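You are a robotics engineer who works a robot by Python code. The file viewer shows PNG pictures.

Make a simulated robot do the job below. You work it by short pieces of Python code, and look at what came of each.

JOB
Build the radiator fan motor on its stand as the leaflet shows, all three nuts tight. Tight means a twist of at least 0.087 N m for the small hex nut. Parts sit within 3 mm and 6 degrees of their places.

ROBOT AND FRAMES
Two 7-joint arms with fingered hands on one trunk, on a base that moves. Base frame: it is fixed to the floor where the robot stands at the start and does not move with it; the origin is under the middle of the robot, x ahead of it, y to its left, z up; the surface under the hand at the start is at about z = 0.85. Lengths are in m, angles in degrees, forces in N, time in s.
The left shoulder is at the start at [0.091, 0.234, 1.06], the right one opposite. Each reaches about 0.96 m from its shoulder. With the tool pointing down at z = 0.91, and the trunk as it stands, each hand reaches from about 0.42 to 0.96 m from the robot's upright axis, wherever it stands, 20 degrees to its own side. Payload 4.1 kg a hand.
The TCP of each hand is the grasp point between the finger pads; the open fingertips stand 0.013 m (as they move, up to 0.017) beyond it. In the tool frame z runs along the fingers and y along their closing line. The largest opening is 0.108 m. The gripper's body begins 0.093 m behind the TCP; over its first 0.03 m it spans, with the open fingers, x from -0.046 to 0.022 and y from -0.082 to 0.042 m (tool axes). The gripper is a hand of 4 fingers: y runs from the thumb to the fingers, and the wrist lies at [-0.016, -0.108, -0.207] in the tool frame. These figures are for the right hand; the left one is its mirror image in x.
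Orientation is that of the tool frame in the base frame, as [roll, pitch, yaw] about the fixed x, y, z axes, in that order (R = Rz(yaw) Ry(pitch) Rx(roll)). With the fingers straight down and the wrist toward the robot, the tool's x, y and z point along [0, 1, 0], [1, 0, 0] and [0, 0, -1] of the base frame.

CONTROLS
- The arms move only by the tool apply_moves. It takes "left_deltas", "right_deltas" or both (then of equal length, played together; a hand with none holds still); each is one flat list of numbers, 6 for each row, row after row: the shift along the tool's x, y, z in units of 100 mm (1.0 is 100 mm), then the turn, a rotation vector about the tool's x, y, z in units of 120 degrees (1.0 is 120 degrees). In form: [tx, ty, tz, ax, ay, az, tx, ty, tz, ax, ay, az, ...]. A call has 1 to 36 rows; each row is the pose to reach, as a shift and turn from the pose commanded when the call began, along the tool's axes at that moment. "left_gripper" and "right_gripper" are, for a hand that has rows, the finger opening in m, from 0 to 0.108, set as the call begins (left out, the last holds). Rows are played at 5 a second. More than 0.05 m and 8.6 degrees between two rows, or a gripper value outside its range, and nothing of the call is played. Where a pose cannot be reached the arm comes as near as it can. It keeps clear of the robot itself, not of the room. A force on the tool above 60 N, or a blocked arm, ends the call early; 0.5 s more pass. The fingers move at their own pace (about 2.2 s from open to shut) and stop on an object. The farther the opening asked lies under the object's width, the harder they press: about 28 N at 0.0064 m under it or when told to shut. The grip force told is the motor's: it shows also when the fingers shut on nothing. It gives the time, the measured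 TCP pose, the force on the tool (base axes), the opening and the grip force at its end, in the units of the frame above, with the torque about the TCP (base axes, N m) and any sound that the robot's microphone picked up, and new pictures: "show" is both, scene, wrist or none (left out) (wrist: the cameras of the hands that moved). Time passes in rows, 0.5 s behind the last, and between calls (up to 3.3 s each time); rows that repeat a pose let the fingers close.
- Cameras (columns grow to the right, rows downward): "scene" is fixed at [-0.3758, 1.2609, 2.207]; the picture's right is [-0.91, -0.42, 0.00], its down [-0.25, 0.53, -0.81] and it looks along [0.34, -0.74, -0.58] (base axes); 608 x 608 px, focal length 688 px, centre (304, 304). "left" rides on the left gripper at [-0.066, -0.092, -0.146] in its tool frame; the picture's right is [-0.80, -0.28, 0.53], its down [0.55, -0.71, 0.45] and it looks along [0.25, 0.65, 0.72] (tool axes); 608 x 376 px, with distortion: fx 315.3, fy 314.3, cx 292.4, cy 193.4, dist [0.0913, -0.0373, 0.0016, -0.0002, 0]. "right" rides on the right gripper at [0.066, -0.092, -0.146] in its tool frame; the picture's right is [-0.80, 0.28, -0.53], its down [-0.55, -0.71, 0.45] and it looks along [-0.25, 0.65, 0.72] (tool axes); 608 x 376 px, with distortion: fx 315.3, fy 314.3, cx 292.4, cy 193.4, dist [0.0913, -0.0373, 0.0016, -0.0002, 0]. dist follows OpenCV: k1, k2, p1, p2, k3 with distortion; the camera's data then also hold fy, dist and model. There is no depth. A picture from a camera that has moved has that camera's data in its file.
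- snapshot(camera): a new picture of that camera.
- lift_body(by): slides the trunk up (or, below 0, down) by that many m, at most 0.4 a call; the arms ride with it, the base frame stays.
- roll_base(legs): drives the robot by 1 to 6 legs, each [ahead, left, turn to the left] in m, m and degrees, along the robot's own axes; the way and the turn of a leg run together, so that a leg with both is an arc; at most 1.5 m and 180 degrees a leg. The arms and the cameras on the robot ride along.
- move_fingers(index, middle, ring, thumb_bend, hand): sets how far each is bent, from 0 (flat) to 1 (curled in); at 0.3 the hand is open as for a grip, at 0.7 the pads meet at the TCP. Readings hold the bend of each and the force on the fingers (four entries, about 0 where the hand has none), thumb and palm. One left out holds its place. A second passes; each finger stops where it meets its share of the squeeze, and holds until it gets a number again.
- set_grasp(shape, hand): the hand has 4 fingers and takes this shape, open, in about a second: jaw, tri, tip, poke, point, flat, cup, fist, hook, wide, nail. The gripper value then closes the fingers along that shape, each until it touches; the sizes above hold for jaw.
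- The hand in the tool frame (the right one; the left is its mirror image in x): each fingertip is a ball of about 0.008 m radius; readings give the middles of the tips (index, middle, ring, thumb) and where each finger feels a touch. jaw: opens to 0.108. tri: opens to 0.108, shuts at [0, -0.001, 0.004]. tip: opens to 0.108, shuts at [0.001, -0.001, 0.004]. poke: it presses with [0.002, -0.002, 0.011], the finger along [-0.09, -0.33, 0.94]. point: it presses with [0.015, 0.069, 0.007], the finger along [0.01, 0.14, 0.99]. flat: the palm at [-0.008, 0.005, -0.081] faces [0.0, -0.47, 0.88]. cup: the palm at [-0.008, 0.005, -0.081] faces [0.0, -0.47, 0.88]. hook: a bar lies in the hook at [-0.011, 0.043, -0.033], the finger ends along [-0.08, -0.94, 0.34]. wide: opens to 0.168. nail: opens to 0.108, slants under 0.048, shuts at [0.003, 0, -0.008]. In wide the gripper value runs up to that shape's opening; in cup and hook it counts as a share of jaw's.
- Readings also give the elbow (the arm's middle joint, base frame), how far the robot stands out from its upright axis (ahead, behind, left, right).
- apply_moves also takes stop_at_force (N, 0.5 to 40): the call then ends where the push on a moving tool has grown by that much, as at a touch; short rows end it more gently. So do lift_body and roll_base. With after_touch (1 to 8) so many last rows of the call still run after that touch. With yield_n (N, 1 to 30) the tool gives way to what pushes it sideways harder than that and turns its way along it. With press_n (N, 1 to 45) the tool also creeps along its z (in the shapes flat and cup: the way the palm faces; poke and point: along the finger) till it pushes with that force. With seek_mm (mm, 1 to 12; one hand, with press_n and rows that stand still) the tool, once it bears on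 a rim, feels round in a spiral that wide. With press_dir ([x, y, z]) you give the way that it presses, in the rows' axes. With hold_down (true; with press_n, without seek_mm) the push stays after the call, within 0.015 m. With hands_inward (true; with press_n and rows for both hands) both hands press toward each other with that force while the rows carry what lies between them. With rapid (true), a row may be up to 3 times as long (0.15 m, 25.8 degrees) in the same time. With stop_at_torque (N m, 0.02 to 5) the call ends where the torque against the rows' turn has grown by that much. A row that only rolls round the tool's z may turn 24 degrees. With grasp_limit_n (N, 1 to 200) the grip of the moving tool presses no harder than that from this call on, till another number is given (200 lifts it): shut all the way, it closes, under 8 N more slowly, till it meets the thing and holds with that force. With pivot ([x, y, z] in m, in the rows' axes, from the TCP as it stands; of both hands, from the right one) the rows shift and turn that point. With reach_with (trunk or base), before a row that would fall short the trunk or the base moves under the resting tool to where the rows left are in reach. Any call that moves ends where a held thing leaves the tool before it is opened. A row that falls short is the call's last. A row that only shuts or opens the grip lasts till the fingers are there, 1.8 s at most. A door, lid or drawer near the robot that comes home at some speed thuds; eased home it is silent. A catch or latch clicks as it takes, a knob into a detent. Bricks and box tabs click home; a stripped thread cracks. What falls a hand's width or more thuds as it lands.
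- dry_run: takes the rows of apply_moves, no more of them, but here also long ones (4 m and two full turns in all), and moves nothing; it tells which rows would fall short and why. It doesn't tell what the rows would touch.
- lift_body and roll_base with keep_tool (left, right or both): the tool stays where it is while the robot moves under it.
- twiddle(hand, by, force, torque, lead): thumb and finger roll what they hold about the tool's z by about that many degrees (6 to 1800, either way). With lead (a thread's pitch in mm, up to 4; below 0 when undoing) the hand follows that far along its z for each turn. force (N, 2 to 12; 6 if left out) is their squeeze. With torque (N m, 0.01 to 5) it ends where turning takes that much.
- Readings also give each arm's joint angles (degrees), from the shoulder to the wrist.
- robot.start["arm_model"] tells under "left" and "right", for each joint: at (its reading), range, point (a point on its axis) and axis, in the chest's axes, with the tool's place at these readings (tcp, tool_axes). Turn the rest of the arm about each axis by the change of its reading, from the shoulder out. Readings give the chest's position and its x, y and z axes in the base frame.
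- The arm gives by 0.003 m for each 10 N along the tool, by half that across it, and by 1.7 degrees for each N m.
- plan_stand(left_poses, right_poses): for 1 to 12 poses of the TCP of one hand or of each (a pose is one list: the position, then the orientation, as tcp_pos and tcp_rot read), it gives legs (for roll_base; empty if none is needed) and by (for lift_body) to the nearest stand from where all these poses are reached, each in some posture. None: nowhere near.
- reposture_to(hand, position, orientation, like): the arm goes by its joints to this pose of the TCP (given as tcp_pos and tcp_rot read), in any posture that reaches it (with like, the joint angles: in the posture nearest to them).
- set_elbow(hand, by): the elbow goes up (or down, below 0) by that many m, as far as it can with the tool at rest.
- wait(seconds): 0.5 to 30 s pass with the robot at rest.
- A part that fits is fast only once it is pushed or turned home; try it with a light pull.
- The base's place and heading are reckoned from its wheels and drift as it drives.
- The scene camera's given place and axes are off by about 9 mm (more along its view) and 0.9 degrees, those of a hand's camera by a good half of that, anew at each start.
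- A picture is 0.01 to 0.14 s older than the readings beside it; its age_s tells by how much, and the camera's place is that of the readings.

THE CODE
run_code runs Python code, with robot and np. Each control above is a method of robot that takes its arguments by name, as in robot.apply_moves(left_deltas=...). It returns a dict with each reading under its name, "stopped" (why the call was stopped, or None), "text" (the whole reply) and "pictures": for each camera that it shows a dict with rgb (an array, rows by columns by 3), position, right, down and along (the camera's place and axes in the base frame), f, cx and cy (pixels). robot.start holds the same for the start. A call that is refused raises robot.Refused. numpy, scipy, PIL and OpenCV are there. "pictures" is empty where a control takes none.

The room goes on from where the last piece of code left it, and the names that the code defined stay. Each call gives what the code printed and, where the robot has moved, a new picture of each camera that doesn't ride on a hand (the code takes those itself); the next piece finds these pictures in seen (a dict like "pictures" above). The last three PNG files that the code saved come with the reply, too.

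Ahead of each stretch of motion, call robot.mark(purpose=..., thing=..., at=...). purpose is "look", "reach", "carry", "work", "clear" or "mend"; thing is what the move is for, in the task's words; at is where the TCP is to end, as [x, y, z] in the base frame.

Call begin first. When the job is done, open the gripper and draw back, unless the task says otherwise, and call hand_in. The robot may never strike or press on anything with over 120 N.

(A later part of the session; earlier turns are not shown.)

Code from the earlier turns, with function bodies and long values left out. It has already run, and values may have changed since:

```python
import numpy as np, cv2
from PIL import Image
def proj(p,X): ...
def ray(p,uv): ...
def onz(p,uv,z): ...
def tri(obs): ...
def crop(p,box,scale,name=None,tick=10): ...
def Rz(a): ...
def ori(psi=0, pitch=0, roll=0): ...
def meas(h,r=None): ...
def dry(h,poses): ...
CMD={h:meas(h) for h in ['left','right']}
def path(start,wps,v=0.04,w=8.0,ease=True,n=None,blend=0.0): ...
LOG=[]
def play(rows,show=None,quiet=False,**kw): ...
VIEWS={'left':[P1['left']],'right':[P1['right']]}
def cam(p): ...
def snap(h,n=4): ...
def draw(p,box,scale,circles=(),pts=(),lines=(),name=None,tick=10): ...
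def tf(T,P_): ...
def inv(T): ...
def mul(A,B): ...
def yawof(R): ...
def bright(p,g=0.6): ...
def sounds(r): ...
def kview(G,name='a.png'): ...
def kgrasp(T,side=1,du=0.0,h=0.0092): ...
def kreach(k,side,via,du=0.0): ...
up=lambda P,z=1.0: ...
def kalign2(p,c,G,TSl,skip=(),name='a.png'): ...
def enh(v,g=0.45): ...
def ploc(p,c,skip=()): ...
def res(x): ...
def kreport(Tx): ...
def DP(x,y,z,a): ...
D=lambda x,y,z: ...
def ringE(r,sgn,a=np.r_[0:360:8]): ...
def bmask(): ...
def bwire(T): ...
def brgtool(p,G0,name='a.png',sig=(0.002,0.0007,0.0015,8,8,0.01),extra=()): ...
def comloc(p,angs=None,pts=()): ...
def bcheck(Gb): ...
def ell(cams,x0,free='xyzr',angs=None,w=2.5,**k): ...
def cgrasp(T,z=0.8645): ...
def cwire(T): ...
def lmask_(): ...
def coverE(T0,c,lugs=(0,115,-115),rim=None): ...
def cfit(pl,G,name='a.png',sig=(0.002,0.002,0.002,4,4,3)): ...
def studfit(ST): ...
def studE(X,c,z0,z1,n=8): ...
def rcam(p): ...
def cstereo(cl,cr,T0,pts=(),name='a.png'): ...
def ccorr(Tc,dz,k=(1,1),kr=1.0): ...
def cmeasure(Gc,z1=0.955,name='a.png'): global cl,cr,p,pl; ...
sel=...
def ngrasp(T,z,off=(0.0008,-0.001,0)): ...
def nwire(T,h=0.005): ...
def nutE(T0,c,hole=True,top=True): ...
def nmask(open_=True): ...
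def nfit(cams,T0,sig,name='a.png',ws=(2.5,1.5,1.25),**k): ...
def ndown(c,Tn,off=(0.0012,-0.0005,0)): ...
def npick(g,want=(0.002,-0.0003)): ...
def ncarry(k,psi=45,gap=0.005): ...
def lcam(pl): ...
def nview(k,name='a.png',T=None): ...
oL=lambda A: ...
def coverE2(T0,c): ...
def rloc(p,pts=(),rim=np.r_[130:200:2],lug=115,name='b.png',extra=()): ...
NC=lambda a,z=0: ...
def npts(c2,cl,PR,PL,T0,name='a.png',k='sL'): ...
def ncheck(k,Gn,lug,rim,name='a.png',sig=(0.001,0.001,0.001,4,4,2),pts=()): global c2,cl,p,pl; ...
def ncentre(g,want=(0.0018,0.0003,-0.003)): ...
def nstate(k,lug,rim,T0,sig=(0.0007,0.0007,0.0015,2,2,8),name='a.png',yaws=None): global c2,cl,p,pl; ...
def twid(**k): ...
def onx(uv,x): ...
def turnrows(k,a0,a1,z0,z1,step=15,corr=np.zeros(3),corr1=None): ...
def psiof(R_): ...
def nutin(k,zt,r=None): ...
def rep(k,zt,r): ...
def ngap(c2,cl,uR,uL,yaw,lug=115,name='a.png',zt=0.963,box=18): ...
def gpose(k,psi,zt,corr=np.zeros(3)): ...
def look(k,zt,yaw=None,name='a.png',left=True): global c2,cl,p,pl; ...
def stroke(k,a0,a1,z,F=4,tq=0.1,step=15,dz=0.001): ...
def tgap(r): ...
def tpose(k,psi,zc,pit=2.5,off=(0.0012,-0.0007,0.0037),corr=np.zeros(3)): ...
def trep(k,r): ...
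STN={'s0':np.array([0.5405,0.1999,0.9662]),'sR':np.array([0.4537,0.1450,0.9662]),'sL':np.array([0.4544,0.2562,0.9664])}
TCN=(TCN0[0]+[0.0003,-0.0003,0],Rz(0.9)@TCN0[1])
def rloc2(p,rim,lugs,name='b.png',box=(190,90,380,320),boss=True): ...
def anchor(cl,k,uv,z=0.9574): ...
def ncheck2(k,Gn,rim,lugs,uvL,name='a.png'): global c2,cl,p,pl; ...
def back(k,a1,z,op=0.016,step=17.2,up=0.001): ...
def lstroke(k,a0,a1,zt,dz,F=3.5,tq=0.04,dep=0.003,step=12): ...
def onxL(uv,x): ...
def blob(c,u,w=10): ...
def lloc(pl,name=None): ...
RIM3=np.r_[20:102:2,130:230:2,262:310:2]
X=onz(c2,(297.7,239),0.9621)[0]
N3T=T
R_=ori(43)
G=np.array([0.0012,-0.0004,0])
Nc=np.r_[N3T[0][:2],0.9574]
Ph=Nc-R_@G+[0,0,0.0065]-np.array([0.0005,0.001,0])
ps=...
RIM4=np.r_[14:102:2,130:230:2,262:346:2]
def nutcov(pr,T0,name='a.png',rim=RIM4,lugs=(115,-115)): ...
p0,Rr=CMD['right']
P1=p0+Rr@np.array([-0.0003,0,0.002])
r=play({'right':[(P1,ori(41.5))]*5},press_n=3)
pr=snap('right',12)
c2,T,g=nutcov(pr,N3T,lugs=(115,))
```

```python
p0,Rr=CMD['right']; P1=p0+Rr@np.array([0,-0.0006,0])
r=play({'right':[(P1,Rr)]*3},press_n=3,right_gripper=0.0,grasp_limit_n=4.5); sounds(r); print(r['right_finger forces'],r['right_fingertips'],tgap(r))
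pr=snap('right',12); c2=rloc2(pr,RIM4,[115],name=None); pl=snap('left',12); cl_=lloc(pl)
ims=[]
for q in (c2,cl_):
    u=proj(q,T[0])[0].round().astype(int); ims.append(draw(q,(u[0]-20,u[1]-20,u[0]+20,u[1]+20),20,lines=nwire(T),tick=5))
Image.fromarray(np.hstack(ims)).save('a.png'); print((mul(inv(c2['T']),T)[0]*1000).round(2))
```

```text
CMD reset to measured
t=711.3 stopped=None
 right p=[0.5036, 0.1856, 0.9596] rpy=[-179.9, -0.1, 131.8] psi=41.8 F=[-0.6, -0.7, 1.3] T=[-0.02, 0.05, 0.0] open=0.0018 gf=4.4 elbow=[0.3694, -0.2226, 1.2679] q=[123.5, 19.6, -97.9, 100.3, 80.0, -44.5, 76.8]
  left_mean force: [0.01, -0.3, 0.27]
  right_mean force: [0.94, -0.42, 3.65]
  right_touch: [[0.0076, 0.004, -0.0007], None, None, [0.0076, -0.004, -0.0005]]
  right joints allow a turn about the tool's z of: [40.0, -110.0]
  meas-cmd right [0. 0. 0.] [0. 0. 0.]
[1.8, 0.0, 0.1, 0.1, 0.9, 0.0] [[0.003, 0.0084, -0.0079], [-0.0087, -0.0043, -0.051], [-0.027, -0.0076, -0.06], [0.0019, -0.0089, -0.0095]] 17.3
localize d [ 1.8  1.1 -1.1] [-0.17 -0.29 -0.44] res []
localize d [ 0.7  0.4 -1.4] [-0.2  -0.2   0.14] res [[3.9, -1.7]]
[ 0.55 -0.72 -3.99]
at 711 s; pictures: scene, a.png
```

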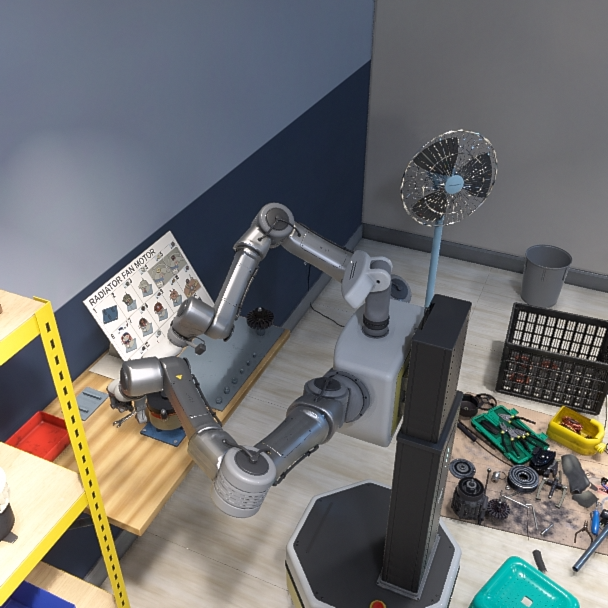

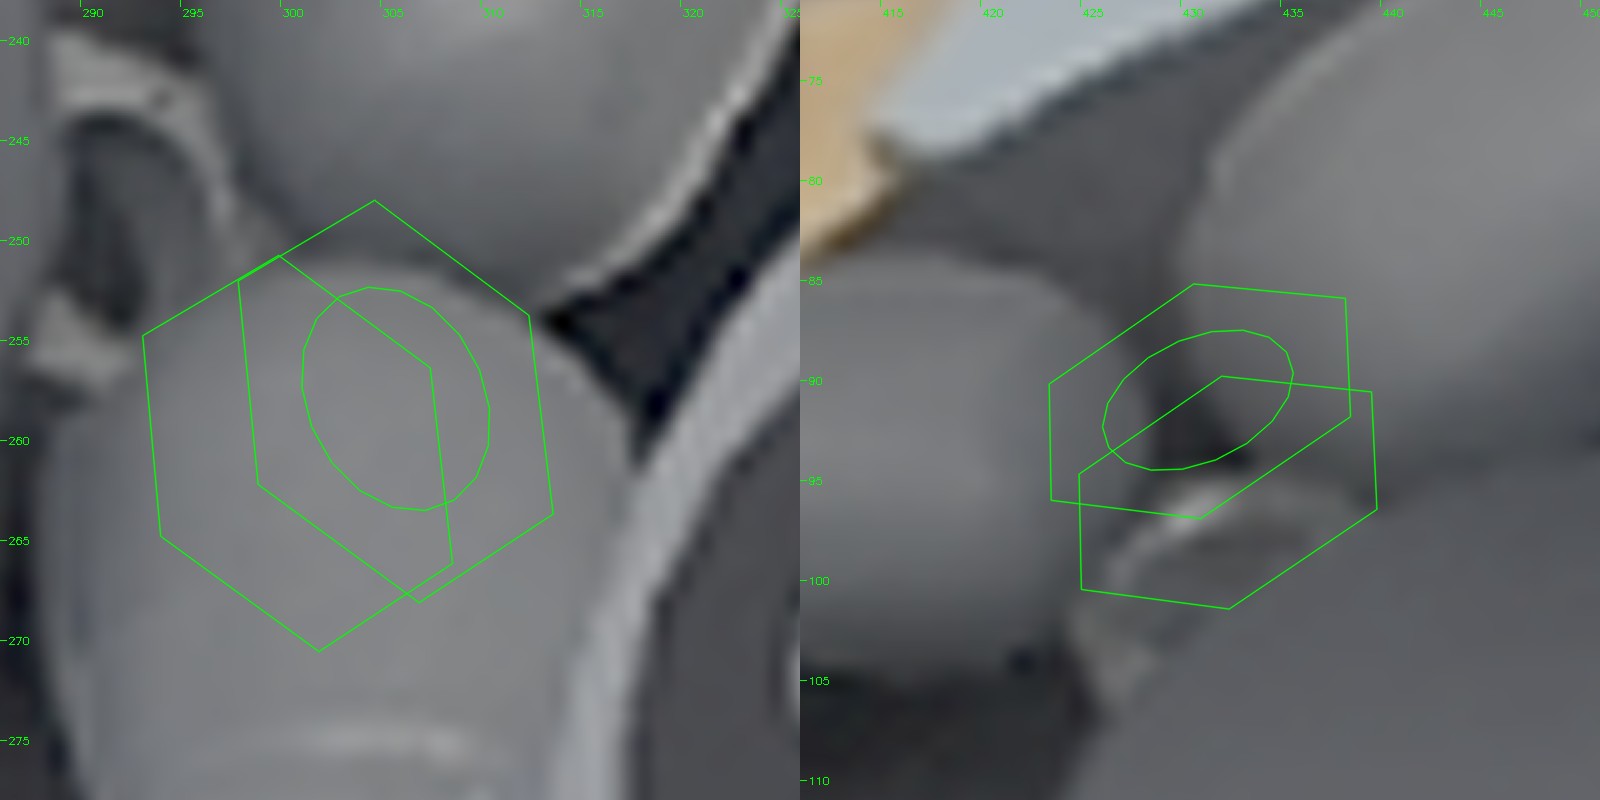

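```python
ts=[(i,p['reading']['time_s']) for i,p in enumerate(VIEWS['right']) if (550<p['reading']['time_s']<565 or 645<p['reading']['time_s']<659 or 300<p['reading']['time_s']<372)]
print(ts)
sel=[]; seen_t=set()
for i,t in ts:
    if t in seen_t or t<550: continue
    seen_t.add(t); sel.append(i)
ims=[]
for i in sel:
    p=VIEWS['right'][i]; q=cam(bright(p,0.55)); Tq=q['T']; Tn=(Tq[0]+Tq[1]@np.array([0.001,0,-0.0043]),Rz(psiof(Tq[1])))
    im=draw(q,(280,228,330,278),7.5,lines=[nwire(Tn)[2]],tick=10); cv2.putText(im,str(p['reading']['time_s']),(150,360),0,0.7,(255,255,0),2); ims.append(im)
while len(ims)%5: ims.append(ims[0]*0)
Image.fromarray(np.vstack([np.hstack(ims[k:k+5]) for k in range(0,len(ims),5)])).save('a.png')
```

```text
Traceback (most recent call last):
  File "code378", line 1, in <module>
    ts=[(i,p['reading']['time_s']) for i,p in enumerate(VIEWS['right']) if (550<p['reading']['time_s']<565 or 645<p['reading']['time_s']<659 or 300<p['reading']['time_s']<372)]
                                                                                ~~~~~~~~~~~~^^^^^^^^^^
KeyError: 'time_s'
at 711 s; pictures: none, as the robot has not moved
```

```python
ts=[(i,p['reading'].get('time_s',0)) for i,p in enumerate(VIEWS['right'])]
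ts=[(i,t) for i,t in ts if 545<t<565 or 643<t<659]
print(ts)
sel=[]; seen_t=set()
for i,t in ts:
    if t in seen_t: continue
    seen_t.add(t); sel.append(i)
ims=[]
for i in sel:
    p=VIEWS['right'][i]; q=cam(bright(p,0.55)); Tq=q['T']; Tn=(Tq[0]+Tq[1]@np.array([0.001,0,-0.0043]),Rz(psiof(Tq[1])))
    im=draw(q,(280,228,330,278),7.5,lines=[nwire(Tn)[2]],tick=10); cv2.putText(im,str(p['reading']['time_s']),(150,360),0,0.7,(255,255,0),2); ims.append(im)
while len(ims)%5: ims.append(ims[0]*0)
Image.fromarray(np.vstack([np.hstack(ims[k:k+5]) for k in range(0,len(ims),5)])).save('a.png')
for i in (229,230,231,232,257,258,259,260):
    r_=LOG[i]; print(i,r_['time_s'],r_['right_tcp_pos'],r_['right_tcp_rot'],r_['right_opening'],r_['right_fingertips'][0],r_['right_fingertips'][3],r_.get('right_touch'),r_['right_force'])
```

```text
[(155, 545.6), (156, 549.8), (157, 551.2), (158, 556.7), (159, 559.8), (160, 560.7), (161, 561.4), (162, 563.1), (169, 646.1), (170, 647.5), (171, 655.9), (172, 656.8), (173, 656.8)]
229 549.8 [0.5421, -0.0338, 0.8792] [-179.8, -0.2, 134.0] 0.0218 [0.0022, 0.0191, -0.0076] [0.0001, -0.0188, -0.0084] None [0.3, -1.0, 1.1]
230 551.2 [0.5439, -0.0333, 0.8616] [-179.8, -0.2, 134.0] 0.0218 [0.0022, 0.0191, -0.0076] [0.0001, -0.0188, -0.0084] None [0.0, -0.1, -0.5]
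231 552.7 [0.5435, -0.0352, 0.8579] [-179.9, -0.2, 134.0] 0.0213 [0.0017, 0.0182, -0.0084] [0.0001, -0.0188, -0.0084] [[0.0049, 0.0164, 0.0012], None, None, None] [0.8, 1.3, 4.8]
232 555.4 [0.5434, -0.0356, 0.8581] [180.0, -0.2, 133.9] 0.0061 [0.0025, 0.0097, -0.008] [0.0028, -0.01, -0.0083] [[0.002, 0.0061, -0.0037], None, None, [0.0014, -0.0044, -0.0027]] [0.2, -0.1, 3.2]
257 646.1 [0.5464, -0.0897, 0.8779] [179.9, 0.1, 107.1] 0.0202 [0.0026, 0.0181, -0.0079] [-0.0002, -0.0194, -0.0092] None [0.0, -0.1, -0.5]
258 647.5 [0.5491, -0.0892, 0.8601] [179.9, 0.1, 107.1] 0.0202 [0.0026, 0.0181, -0.0079] [-0.0002, -0.0194, -0.0092] None [0.0, -0.4, -0.7]
259 649.0 [0.547, -0.0894, 0.8569] [179.8, 0.1, 107.1] 0.0211 [0.0026, 0.0181, -0.0079] [-0.0002, -0.0194, -0.0092] [[0.0062, 0.0152, 0.0008], None, None, [0.0058, -0.0148, -0.0005]] [-0.7, -0.5, 3.2]
260 650.9 [0.547, -0.0896, 0.8573] [179.8, 0.1, 107.1] 0.0051 [0.0028, 0.0101, -0.008] [0.002, -0.0103, -0.009] [[0.0017, 0.0062, -0.0023], None, None, [0.0009, -0.0043, -0.0031]] [0.1, 0.1, 3.8]
at 711 s; pictures: a.png
```

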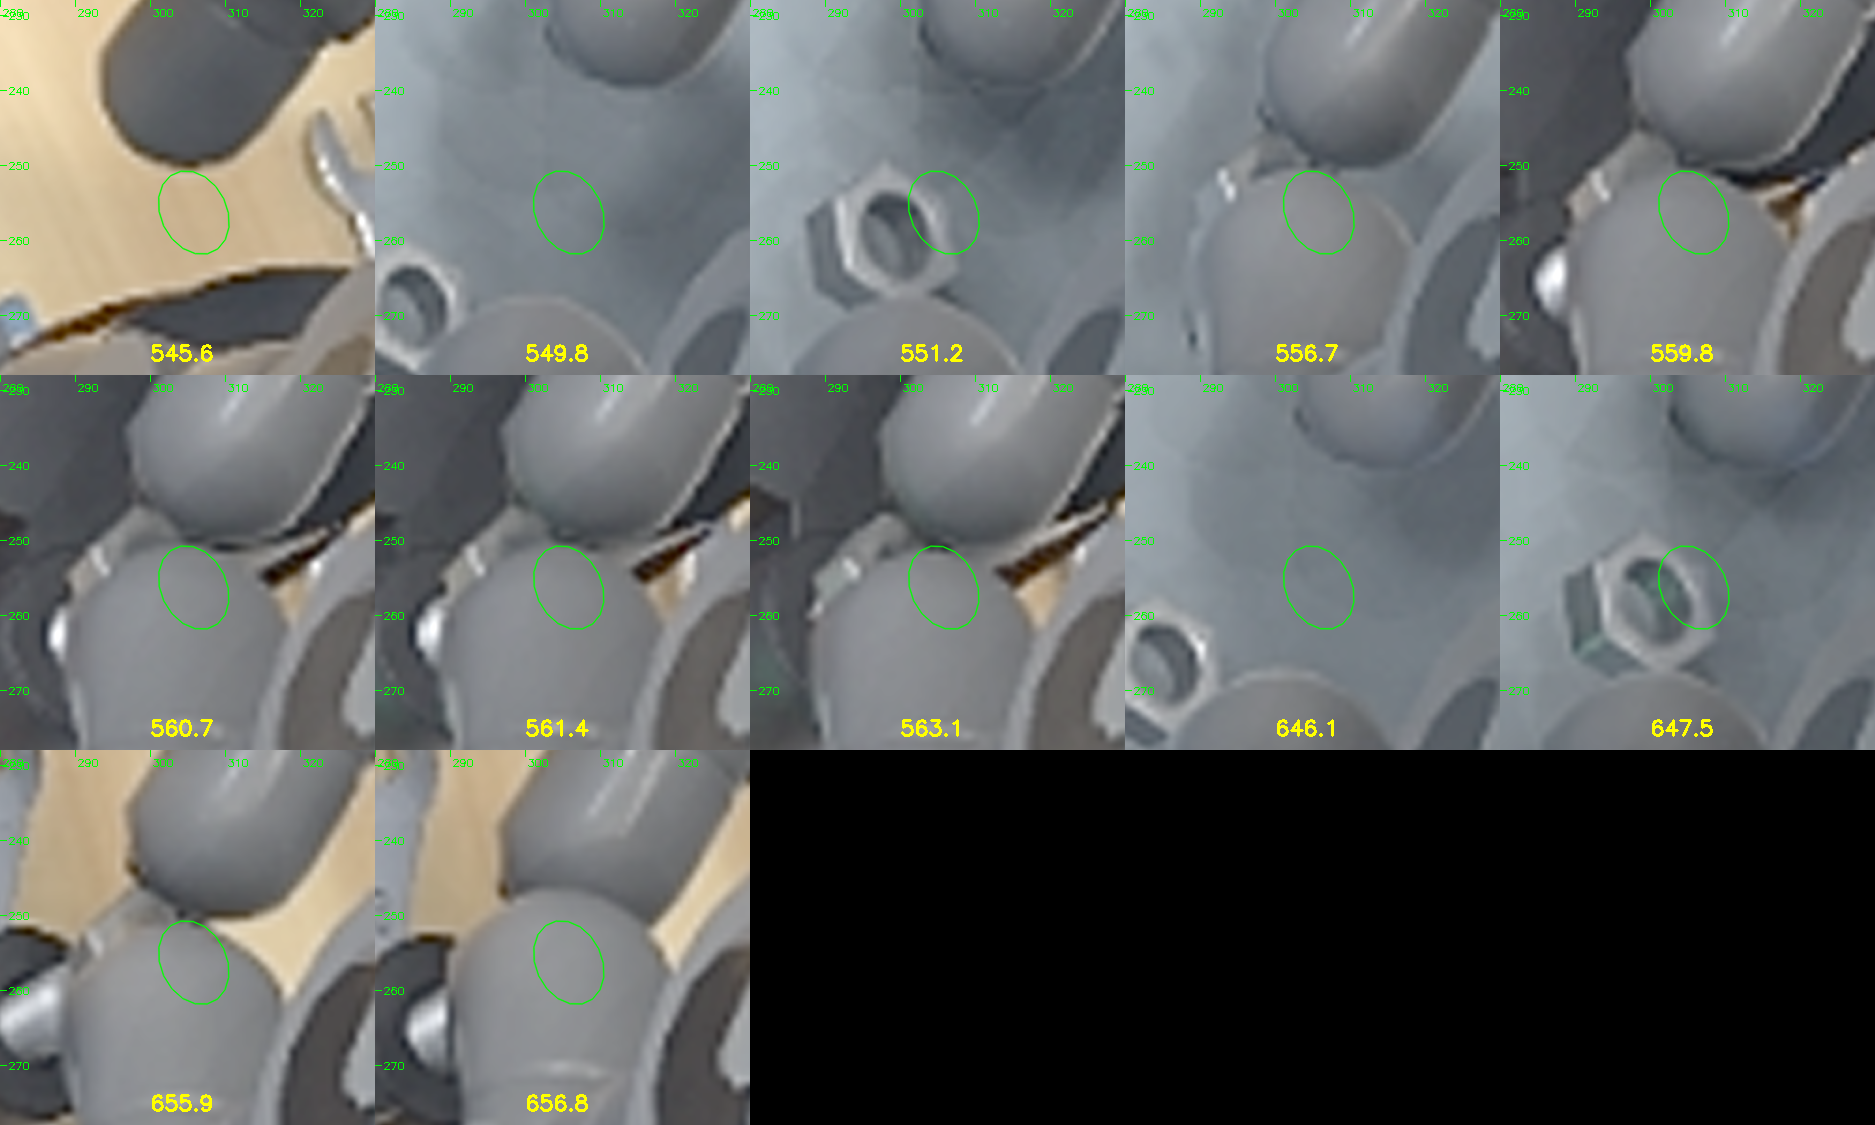

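```python
Image.fromarray(np.hstack([crop(cam(bright(pr,0.5)),(240,190,380,376),6.5),crop(cam(bright(pl,0.5)),(370,0,520,186),6.5)])).save('b.png')
```

```text
at 711 s; pictures: b.png
```

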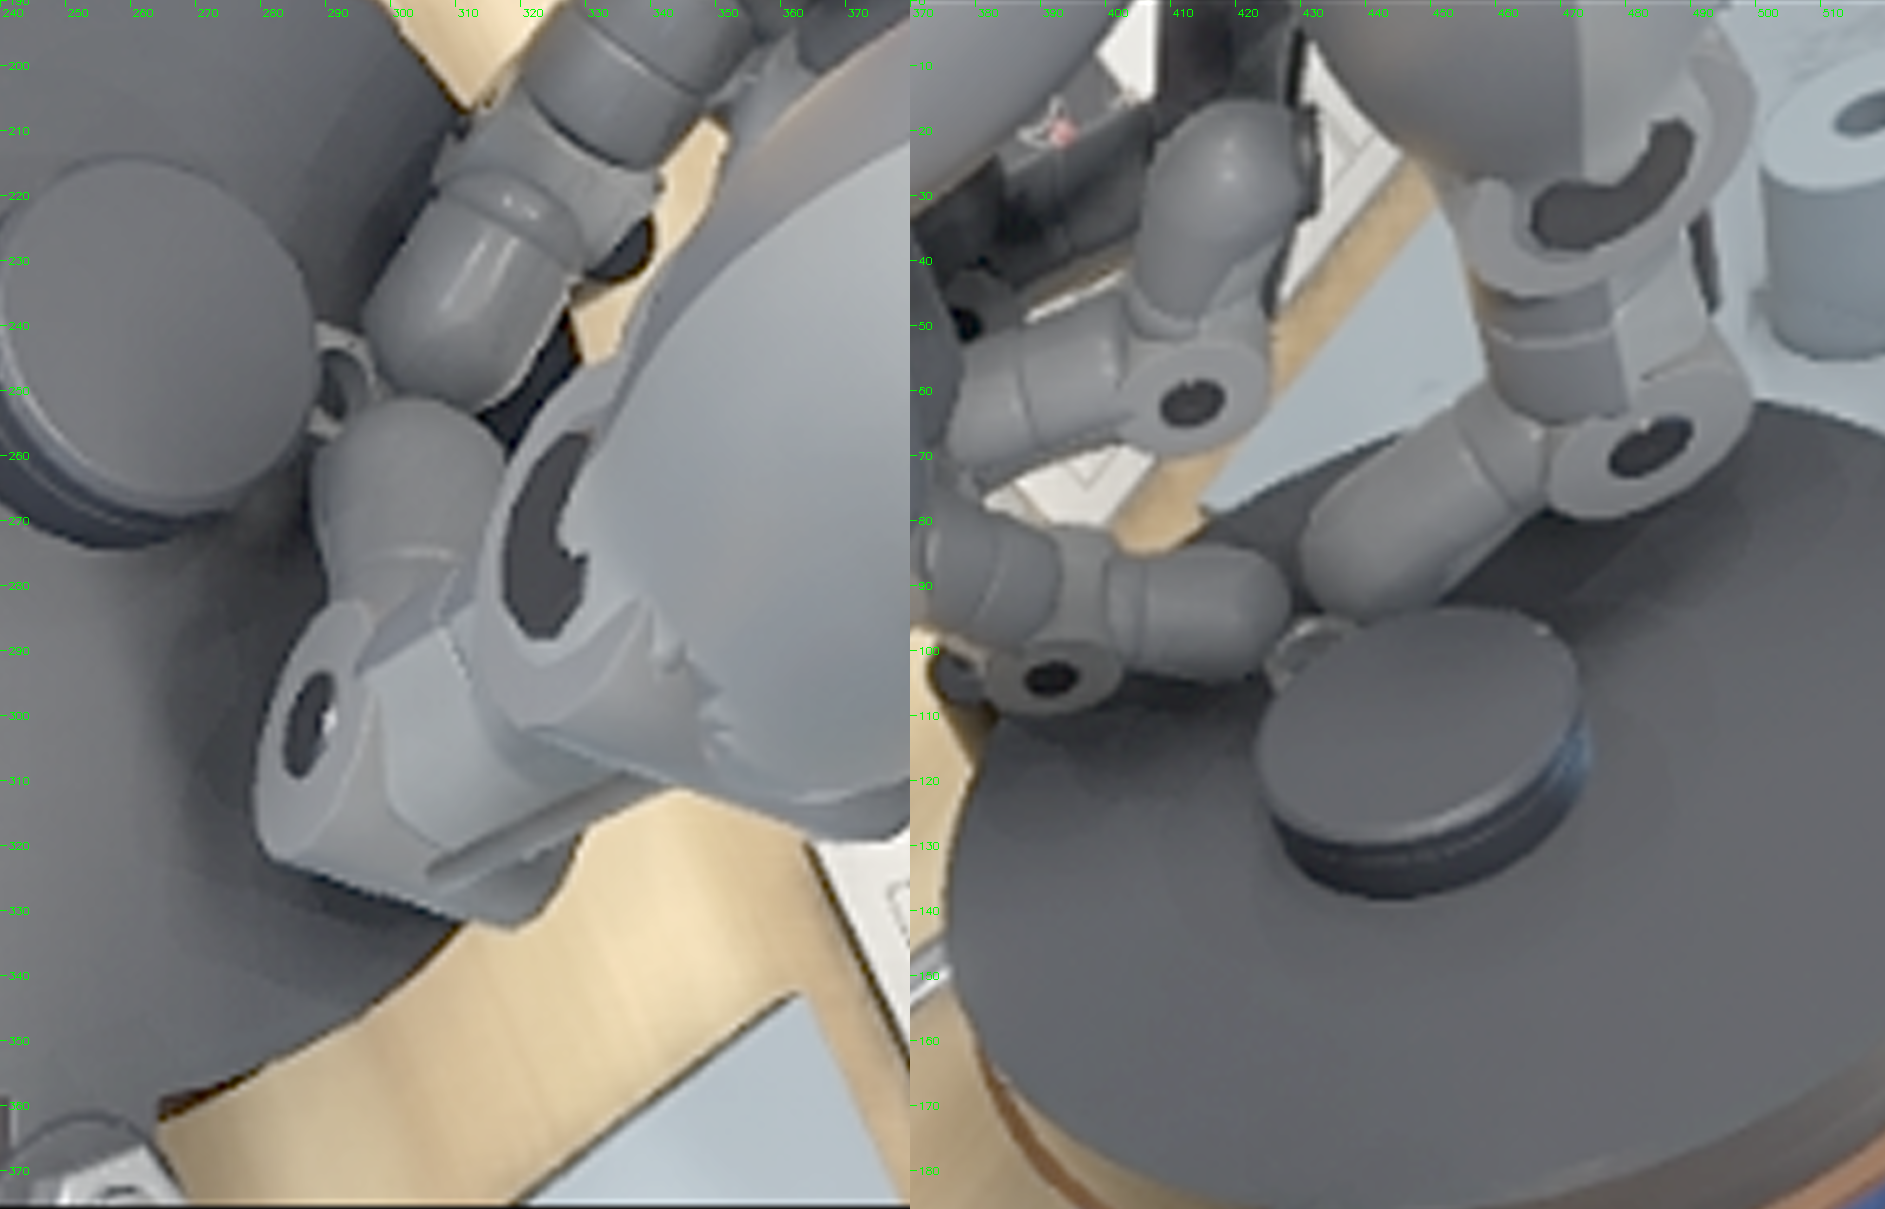

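```python
Ti=inv(c2['T'])
for nm,a,b in (('thumb IP',(287.7,301.5),(483.8,68.6)),('nut',(291.8,248.8),(432.5,100.8)),('idx DIP',(310.3,211.5),(391.8,104.3))):
    X,res=tri([(c2,a),(cl_,b)]); print(nm,X.round(4),(tf(Ti,X)[0]*1000).round(1),res)
def onplane(c,uv,T,ax,val):
    o=tf(inv(T),c['position'])[0]; d=T[1].T@ray(c,uv)[0] if np.ndim(ray(c,uv))>1 else T[1].T@ray(c,uv)
    return o+d*(val-o[ax])/d[ax]
Xn=tri([(c2,(291.8,248.8)),(cl_,(432.5,100.8))])[0]
ims=[]
Tn=(Xn,Rz(42))
for q in (c2,cl_):
    u=proj(q,Xn)[0].round().astype(int); ims.append(draw(q,(u[0]-20,u[1]-20,u[0]+20,u[1]+20),20,lines=nwire(Tn),tick=5))
Image.fromarray(np.hstack(ims)).save('a.png')
```

```text
thumb IP [0.4748 0.1697 0.9738] [  8.5 -33.4 -15.8] [array([ 0.3, -0.1]), array([0.2, 0.1])]
nut [0.4979 0.1927 0.9623] [10.6 -0.9 -4.2] [array([-0.1,  0. ]), array([-0.1, -0.1])]
idx DIP [0.5182 0.2086 0.969 ] [  9.1  25.  -11. ] [array([ 1.9, -0.7]), array([1.2, 1.1])]
at 711 s; pictures: a.png
```

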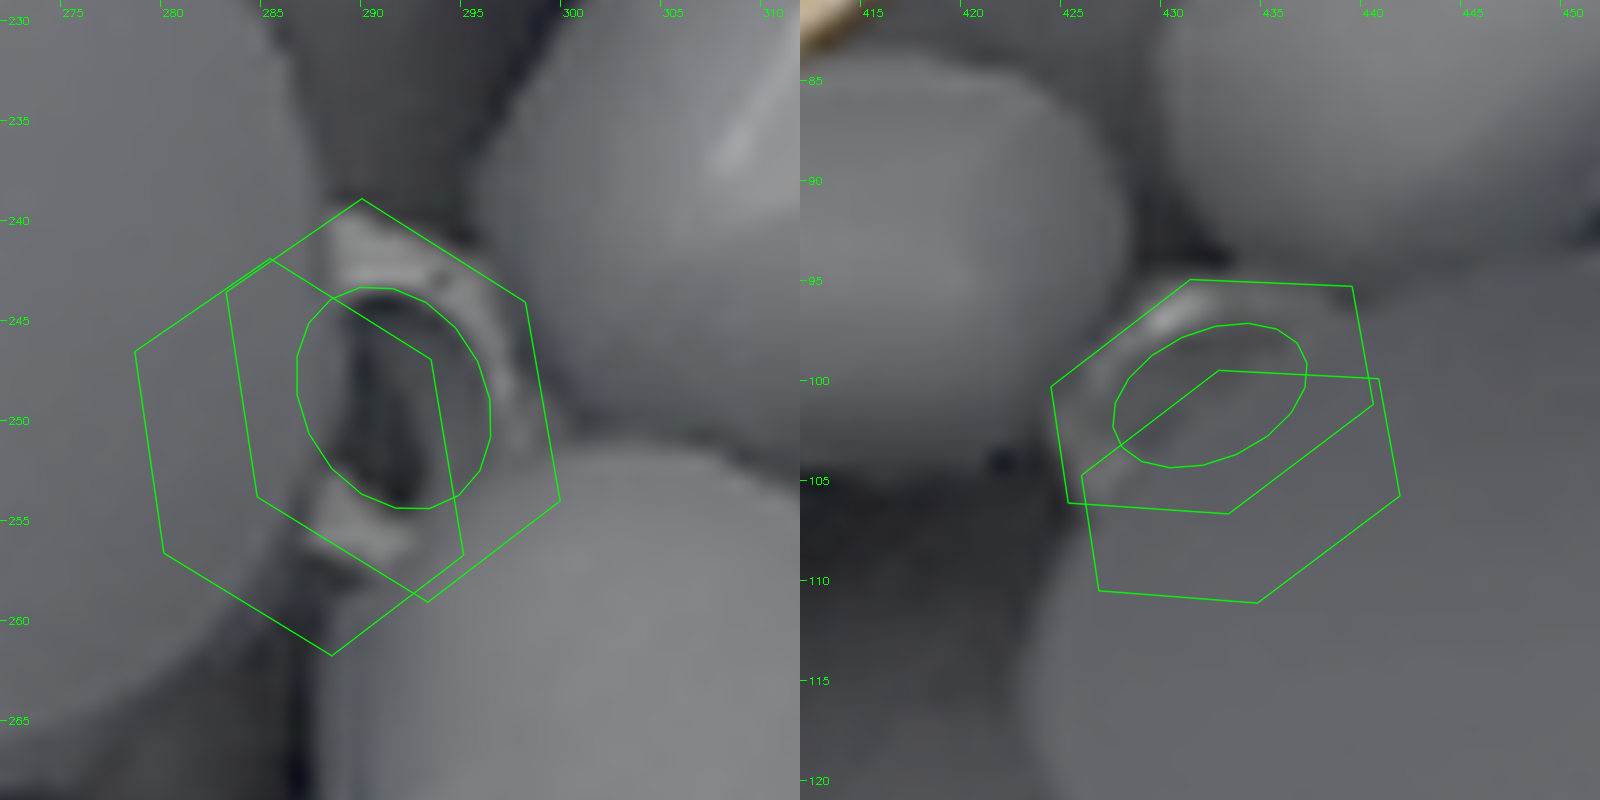

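```python
N3T=(np.array([0.4979,0.1927,0.9621]),Rz(38))
vc=c2['T'][0]-meas('right')[0]; print(vc)
Ps=np.array([0.5041,0.1940,0.9595])-np.array([0.0014,0.0009,-0.001]); R_=ori(57)
p0,Rr=CMD['right']; pz=p0+[0,0,0.001]
ps=[(pz,Rr),(pz,Rr),(pz*0.7+Ps*0.3,ori(46)),(pz*0.25+Ps*0.75,ori(53)),(Ps,R_)]
robot.mark(purpose='mend',thing='third hex nut (slid against the boss)',at=[float(v) for v in Ps])
r=play({'right':ps},right_gripper=0.02); sounds(r); print(r['right_fingertips'])
pr=snap('right',12); c2,T,g=nutcov(pr,N3T,lugs=(115,-115))
tp=tf(c2['T'],np.array(r['right_fingertips'][3]))[0]; n_=np.array([0.906,-0.423]); d_=np.array([0.423,0.906])
print('thumb lateral,tang',(tp[:2]-TCN[0][:2])@n_,(tp[:2]-TCN[0][:2])@d_,'nut',(T[0][:2]-TCN[0][:2])@n_,(T[0][:2]-TCN[0][:2])@d_)
```

```text
[ 0.00190582 -0.00031538 -0.00148733]
t=712.8 stopped=None
 right p=[0.5042, 0.193, 0.9594] rpy=[179.5, 0.5, 147.1] psi=57.1 F=[0.7, 0.1, 1.1] T=[-0.02, 0.06, 0.0] open=0.0201 gf=0.1 elbow=[0.3825, -0.2339, 1.2554] q=[120.3, 20.5, -95.1, 98.2, 84.8, -39.1, 56.4]
  right_touch: [[0.0057, 0.0151, 0.0013], None, None, None]
  right joints allow a turn about the tool's z of: [50.0, -90.0]
  meas-cmd right [ 1.5 -0.1 -1.1] [ 0.15 -0.69  0.1 ]
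[[0.0017, 0.0175, -0.0081], [-0.0088, -0.0055, -0.0512], [-0.027, -0.0076, -0.06], [0.0009, -0.0177, -0.009]]
localize d [ 1.1  0.3 -1.2] [-0.11 -0.3  -0.61] res []
pose [0.4989 0.1926 0.9621] yaw 35.50 zaxis [0.02 0.02] n 29 med px 0.59 sd [0.13 0.1  0.1 ] [0.3  0.3  3.31]
nut top in tool [ 4.99 -3.5  -4.09] yaw rel -20.972991258063885 tcp vis [0.5051 0.1928 0.9581] stud in tool [-25.1  25.4  -7.5]
thumb lateral,tang 0.022597818032403877 -0.014315104262594545 nut 0.020721845883803165 0.0003650814563843467
at 713 s; pictures: scene, b.png, a.png
```

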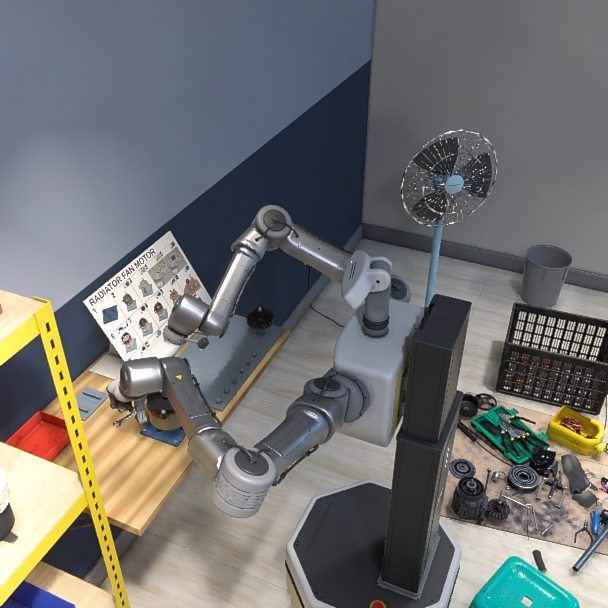

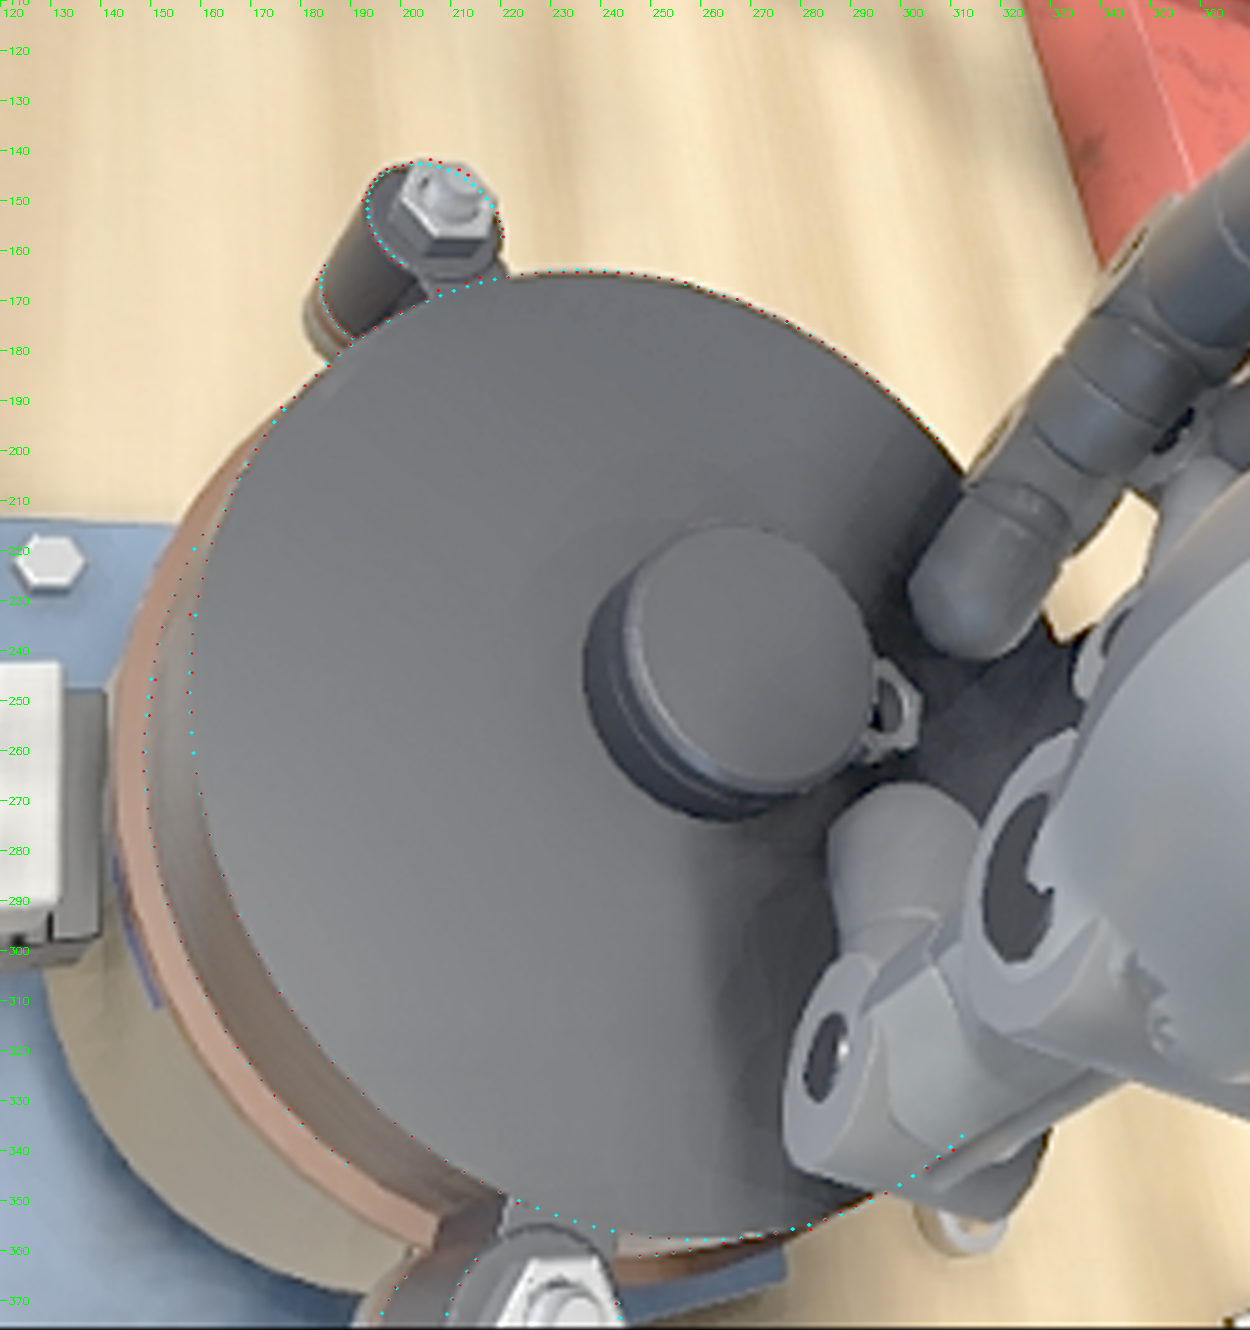

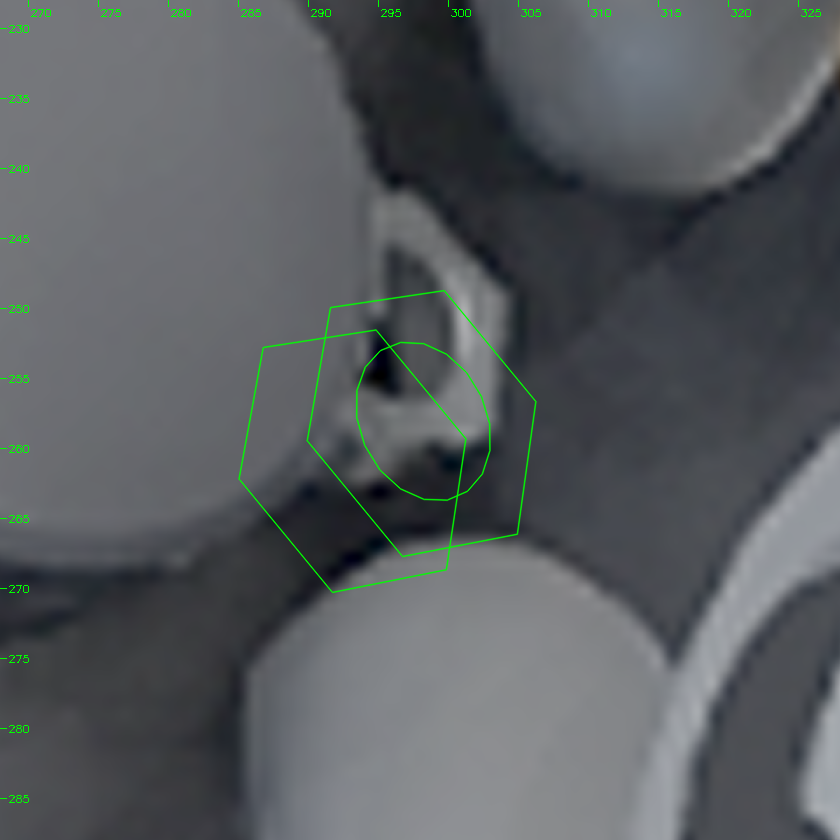

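```python
X=onz(c2,(296,251),0.9621)[0]; print(X,(X[:2]-TCN[0][:2])@n_,(X[:2]-TCN[0][:2])@d_)
p0=meas('right')[0]; CMDp=CMD['right'][0]; Rr=ori(56)
sh=[(-0.8,2),(-1.0,5.5),(-0.4,9),(0.1,12.5),(0.2,16),(0.2,19.5),(0.2,23),(0.4,26.5),(0.6,30),(0.8,33),(0.8,34.5)]
ps=[(CMDp+np.r_[n_*x+d_*y,0]/1000,Rr) for x,y in sh]
robot.mark(purpose='mend',thing='third hex nut (push it off the boss)',at=[float(v) for v in ps[-1][0]])
r=play({'right':ps},press_n=1.5); sounds(r); print(r['right_finger forces'],r['right_fingertips'])
pr=snap('right',12); pl=snap('left',12)
Image.fromarray(np.hstack([crop(cam(bright(pr,0.45)),(250,200,350,300),9),crop(cam(bright(pl,0.45)),(360,70,460,170),9)])).save('b.png')
```

```text
[0.49840849 0.19659436 0.9621    ] 0.018568971004765046 0.0037803278973118732
  CMD reset to measured
t=715.3 stopped=None
 right p=[0.519, 0.2228, 0.9578] rpy=[-180.0, 0.3, 146.0] psi=56.0 F=[-0.4, 0.3, 0.7] T=[0.01, 0.01, 0.02] open=0.0212 gf=0.1 elbow=[0.3779, -0.2028, 1.2382] q=[119.6, 15.2, -93.4, 89.4, 89.0, -41.1, 51.8]
  right joints allow a turn about the tool's z of: [40.0, -80.0]
  meas-cmd right [0. 0. 0.] [0. 0. 0.]
[0.0, 0.0, 0.0, 0.1, 0.1, 0.0] [[0.0032, 0.0171, -0.0069], [-0.0085, -0.0044, -0.0505], [-0.027, -0.0076, -0.06], [0.0011, -0.0192, -0.0089]]
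at 715 s; pictures: scene, b.png
```

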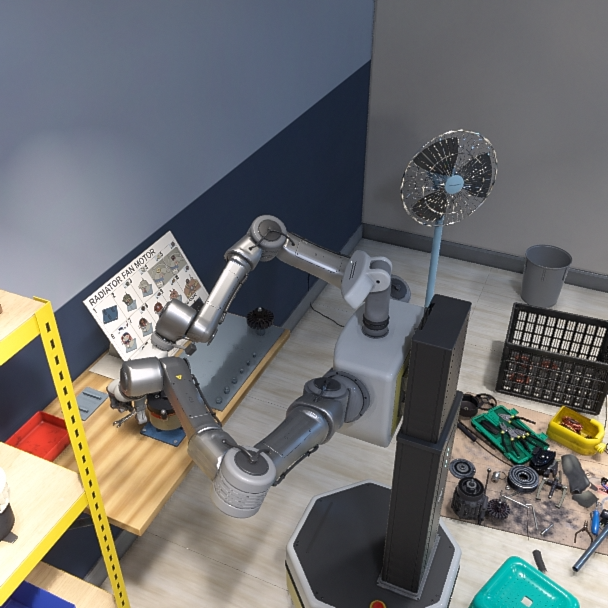

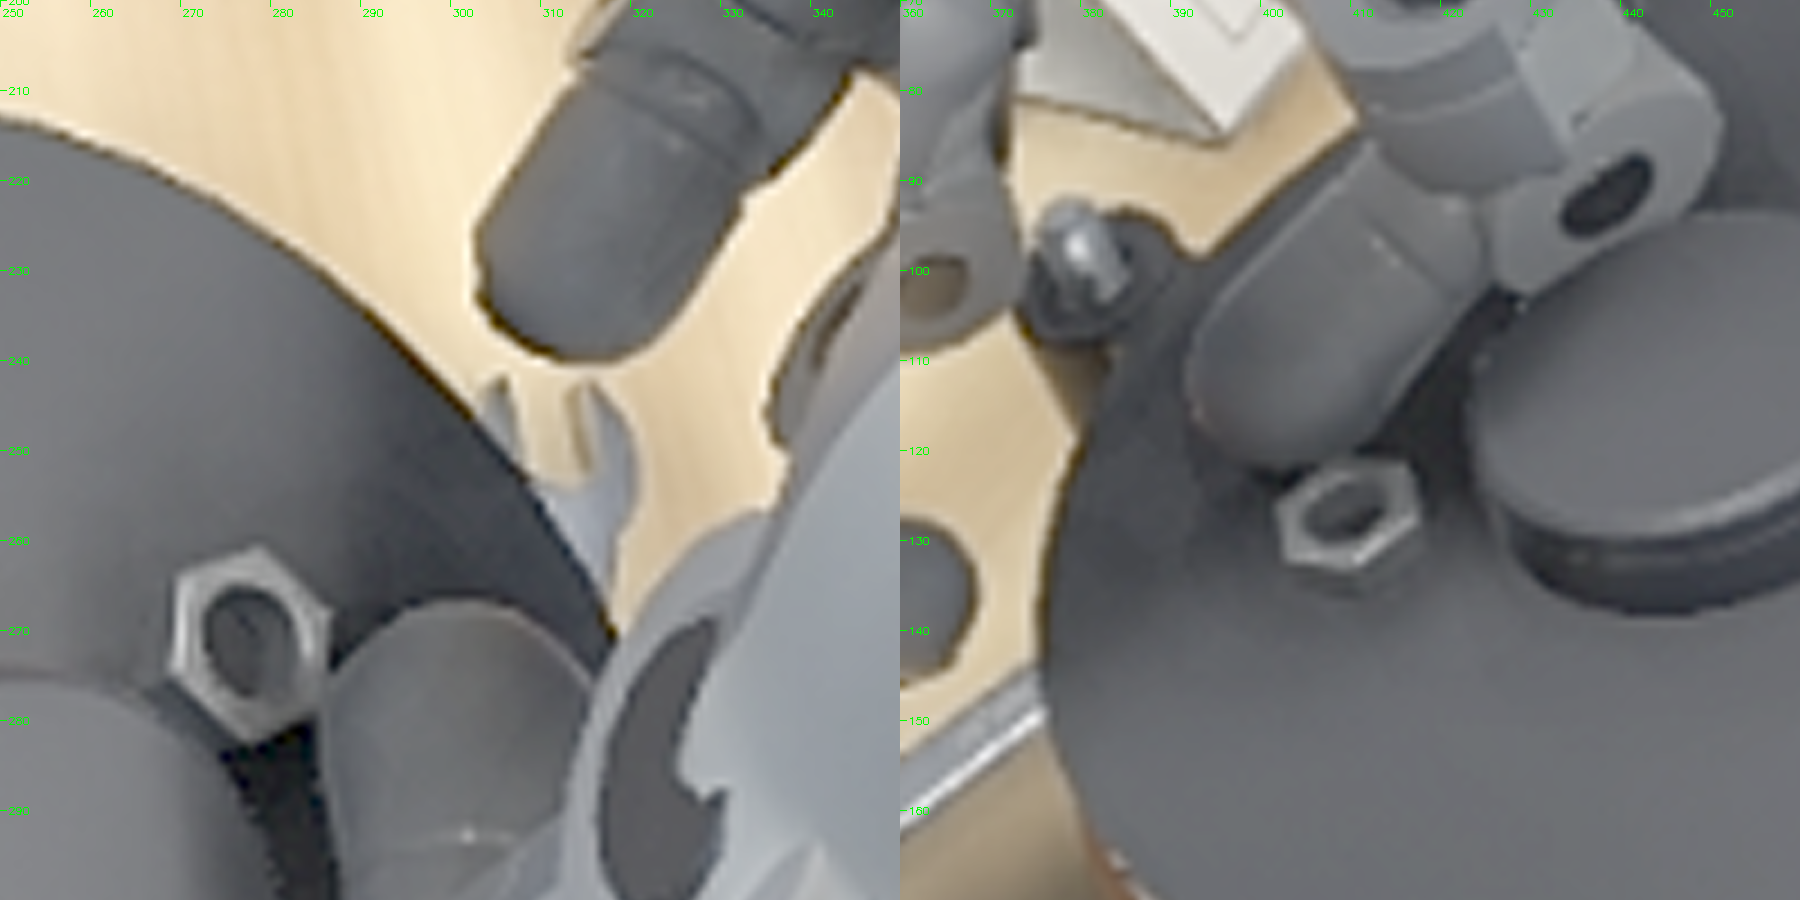

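```python
c2=rloc2(pr,RIM4,[115],name=None); cl_=lloc(pl); X=tri([(c2,(277.5,271.3)),(cl_,(409.7,126.8))]); print(X)
T=nfit([c2,cl_],(np.r_[X[0][:2],0.9621],Rz(50)),(0.002,0.002,0.0003,0.5,0.5,15),ws=(3,2,1.5)); N3T=T
print(np.linalg.norm(T[0][:2]-TCN[0][:2]), np.degrees(np.arctan2(*(T[0]-TCN[0])[1::-1])),(mul(inv(c2['T']),T)[0]*1000).round(1))
for psi in (110,120,130,140): print(psi,dry('right',[(np.r_[T[0][:2],0.96],ori(psi))])[:120].split('\n')[0])
```

```text
localize d [ 1.7  0.5 -0.8] [-0.07 -0.21 -0.52] res []
localize d [ 0.7  0.2 -1.4] [-0.23 -0.26  0.13] res [[4.2, -1.5]]
(array([0.49915705, 0.21684553, 0.96193997]), [array([-0.,  0.]), array([-0., -0.])])
pose [0.4994 0.2168 0.9618] yaw 43.92 zaxis [-0.41 -0.01] n 95 med px 0.15 sd [0.08 0.04 0.11] [0.47 0.45 1.66]
0.025087175780169415 39.10837214185711 [ 13.8 -17.   -4.5]
110 every row is in reach
120 every row is in reach
130 every row is in reach
140 every row is in reach
at 715 s; pictures: scene, a.png
```

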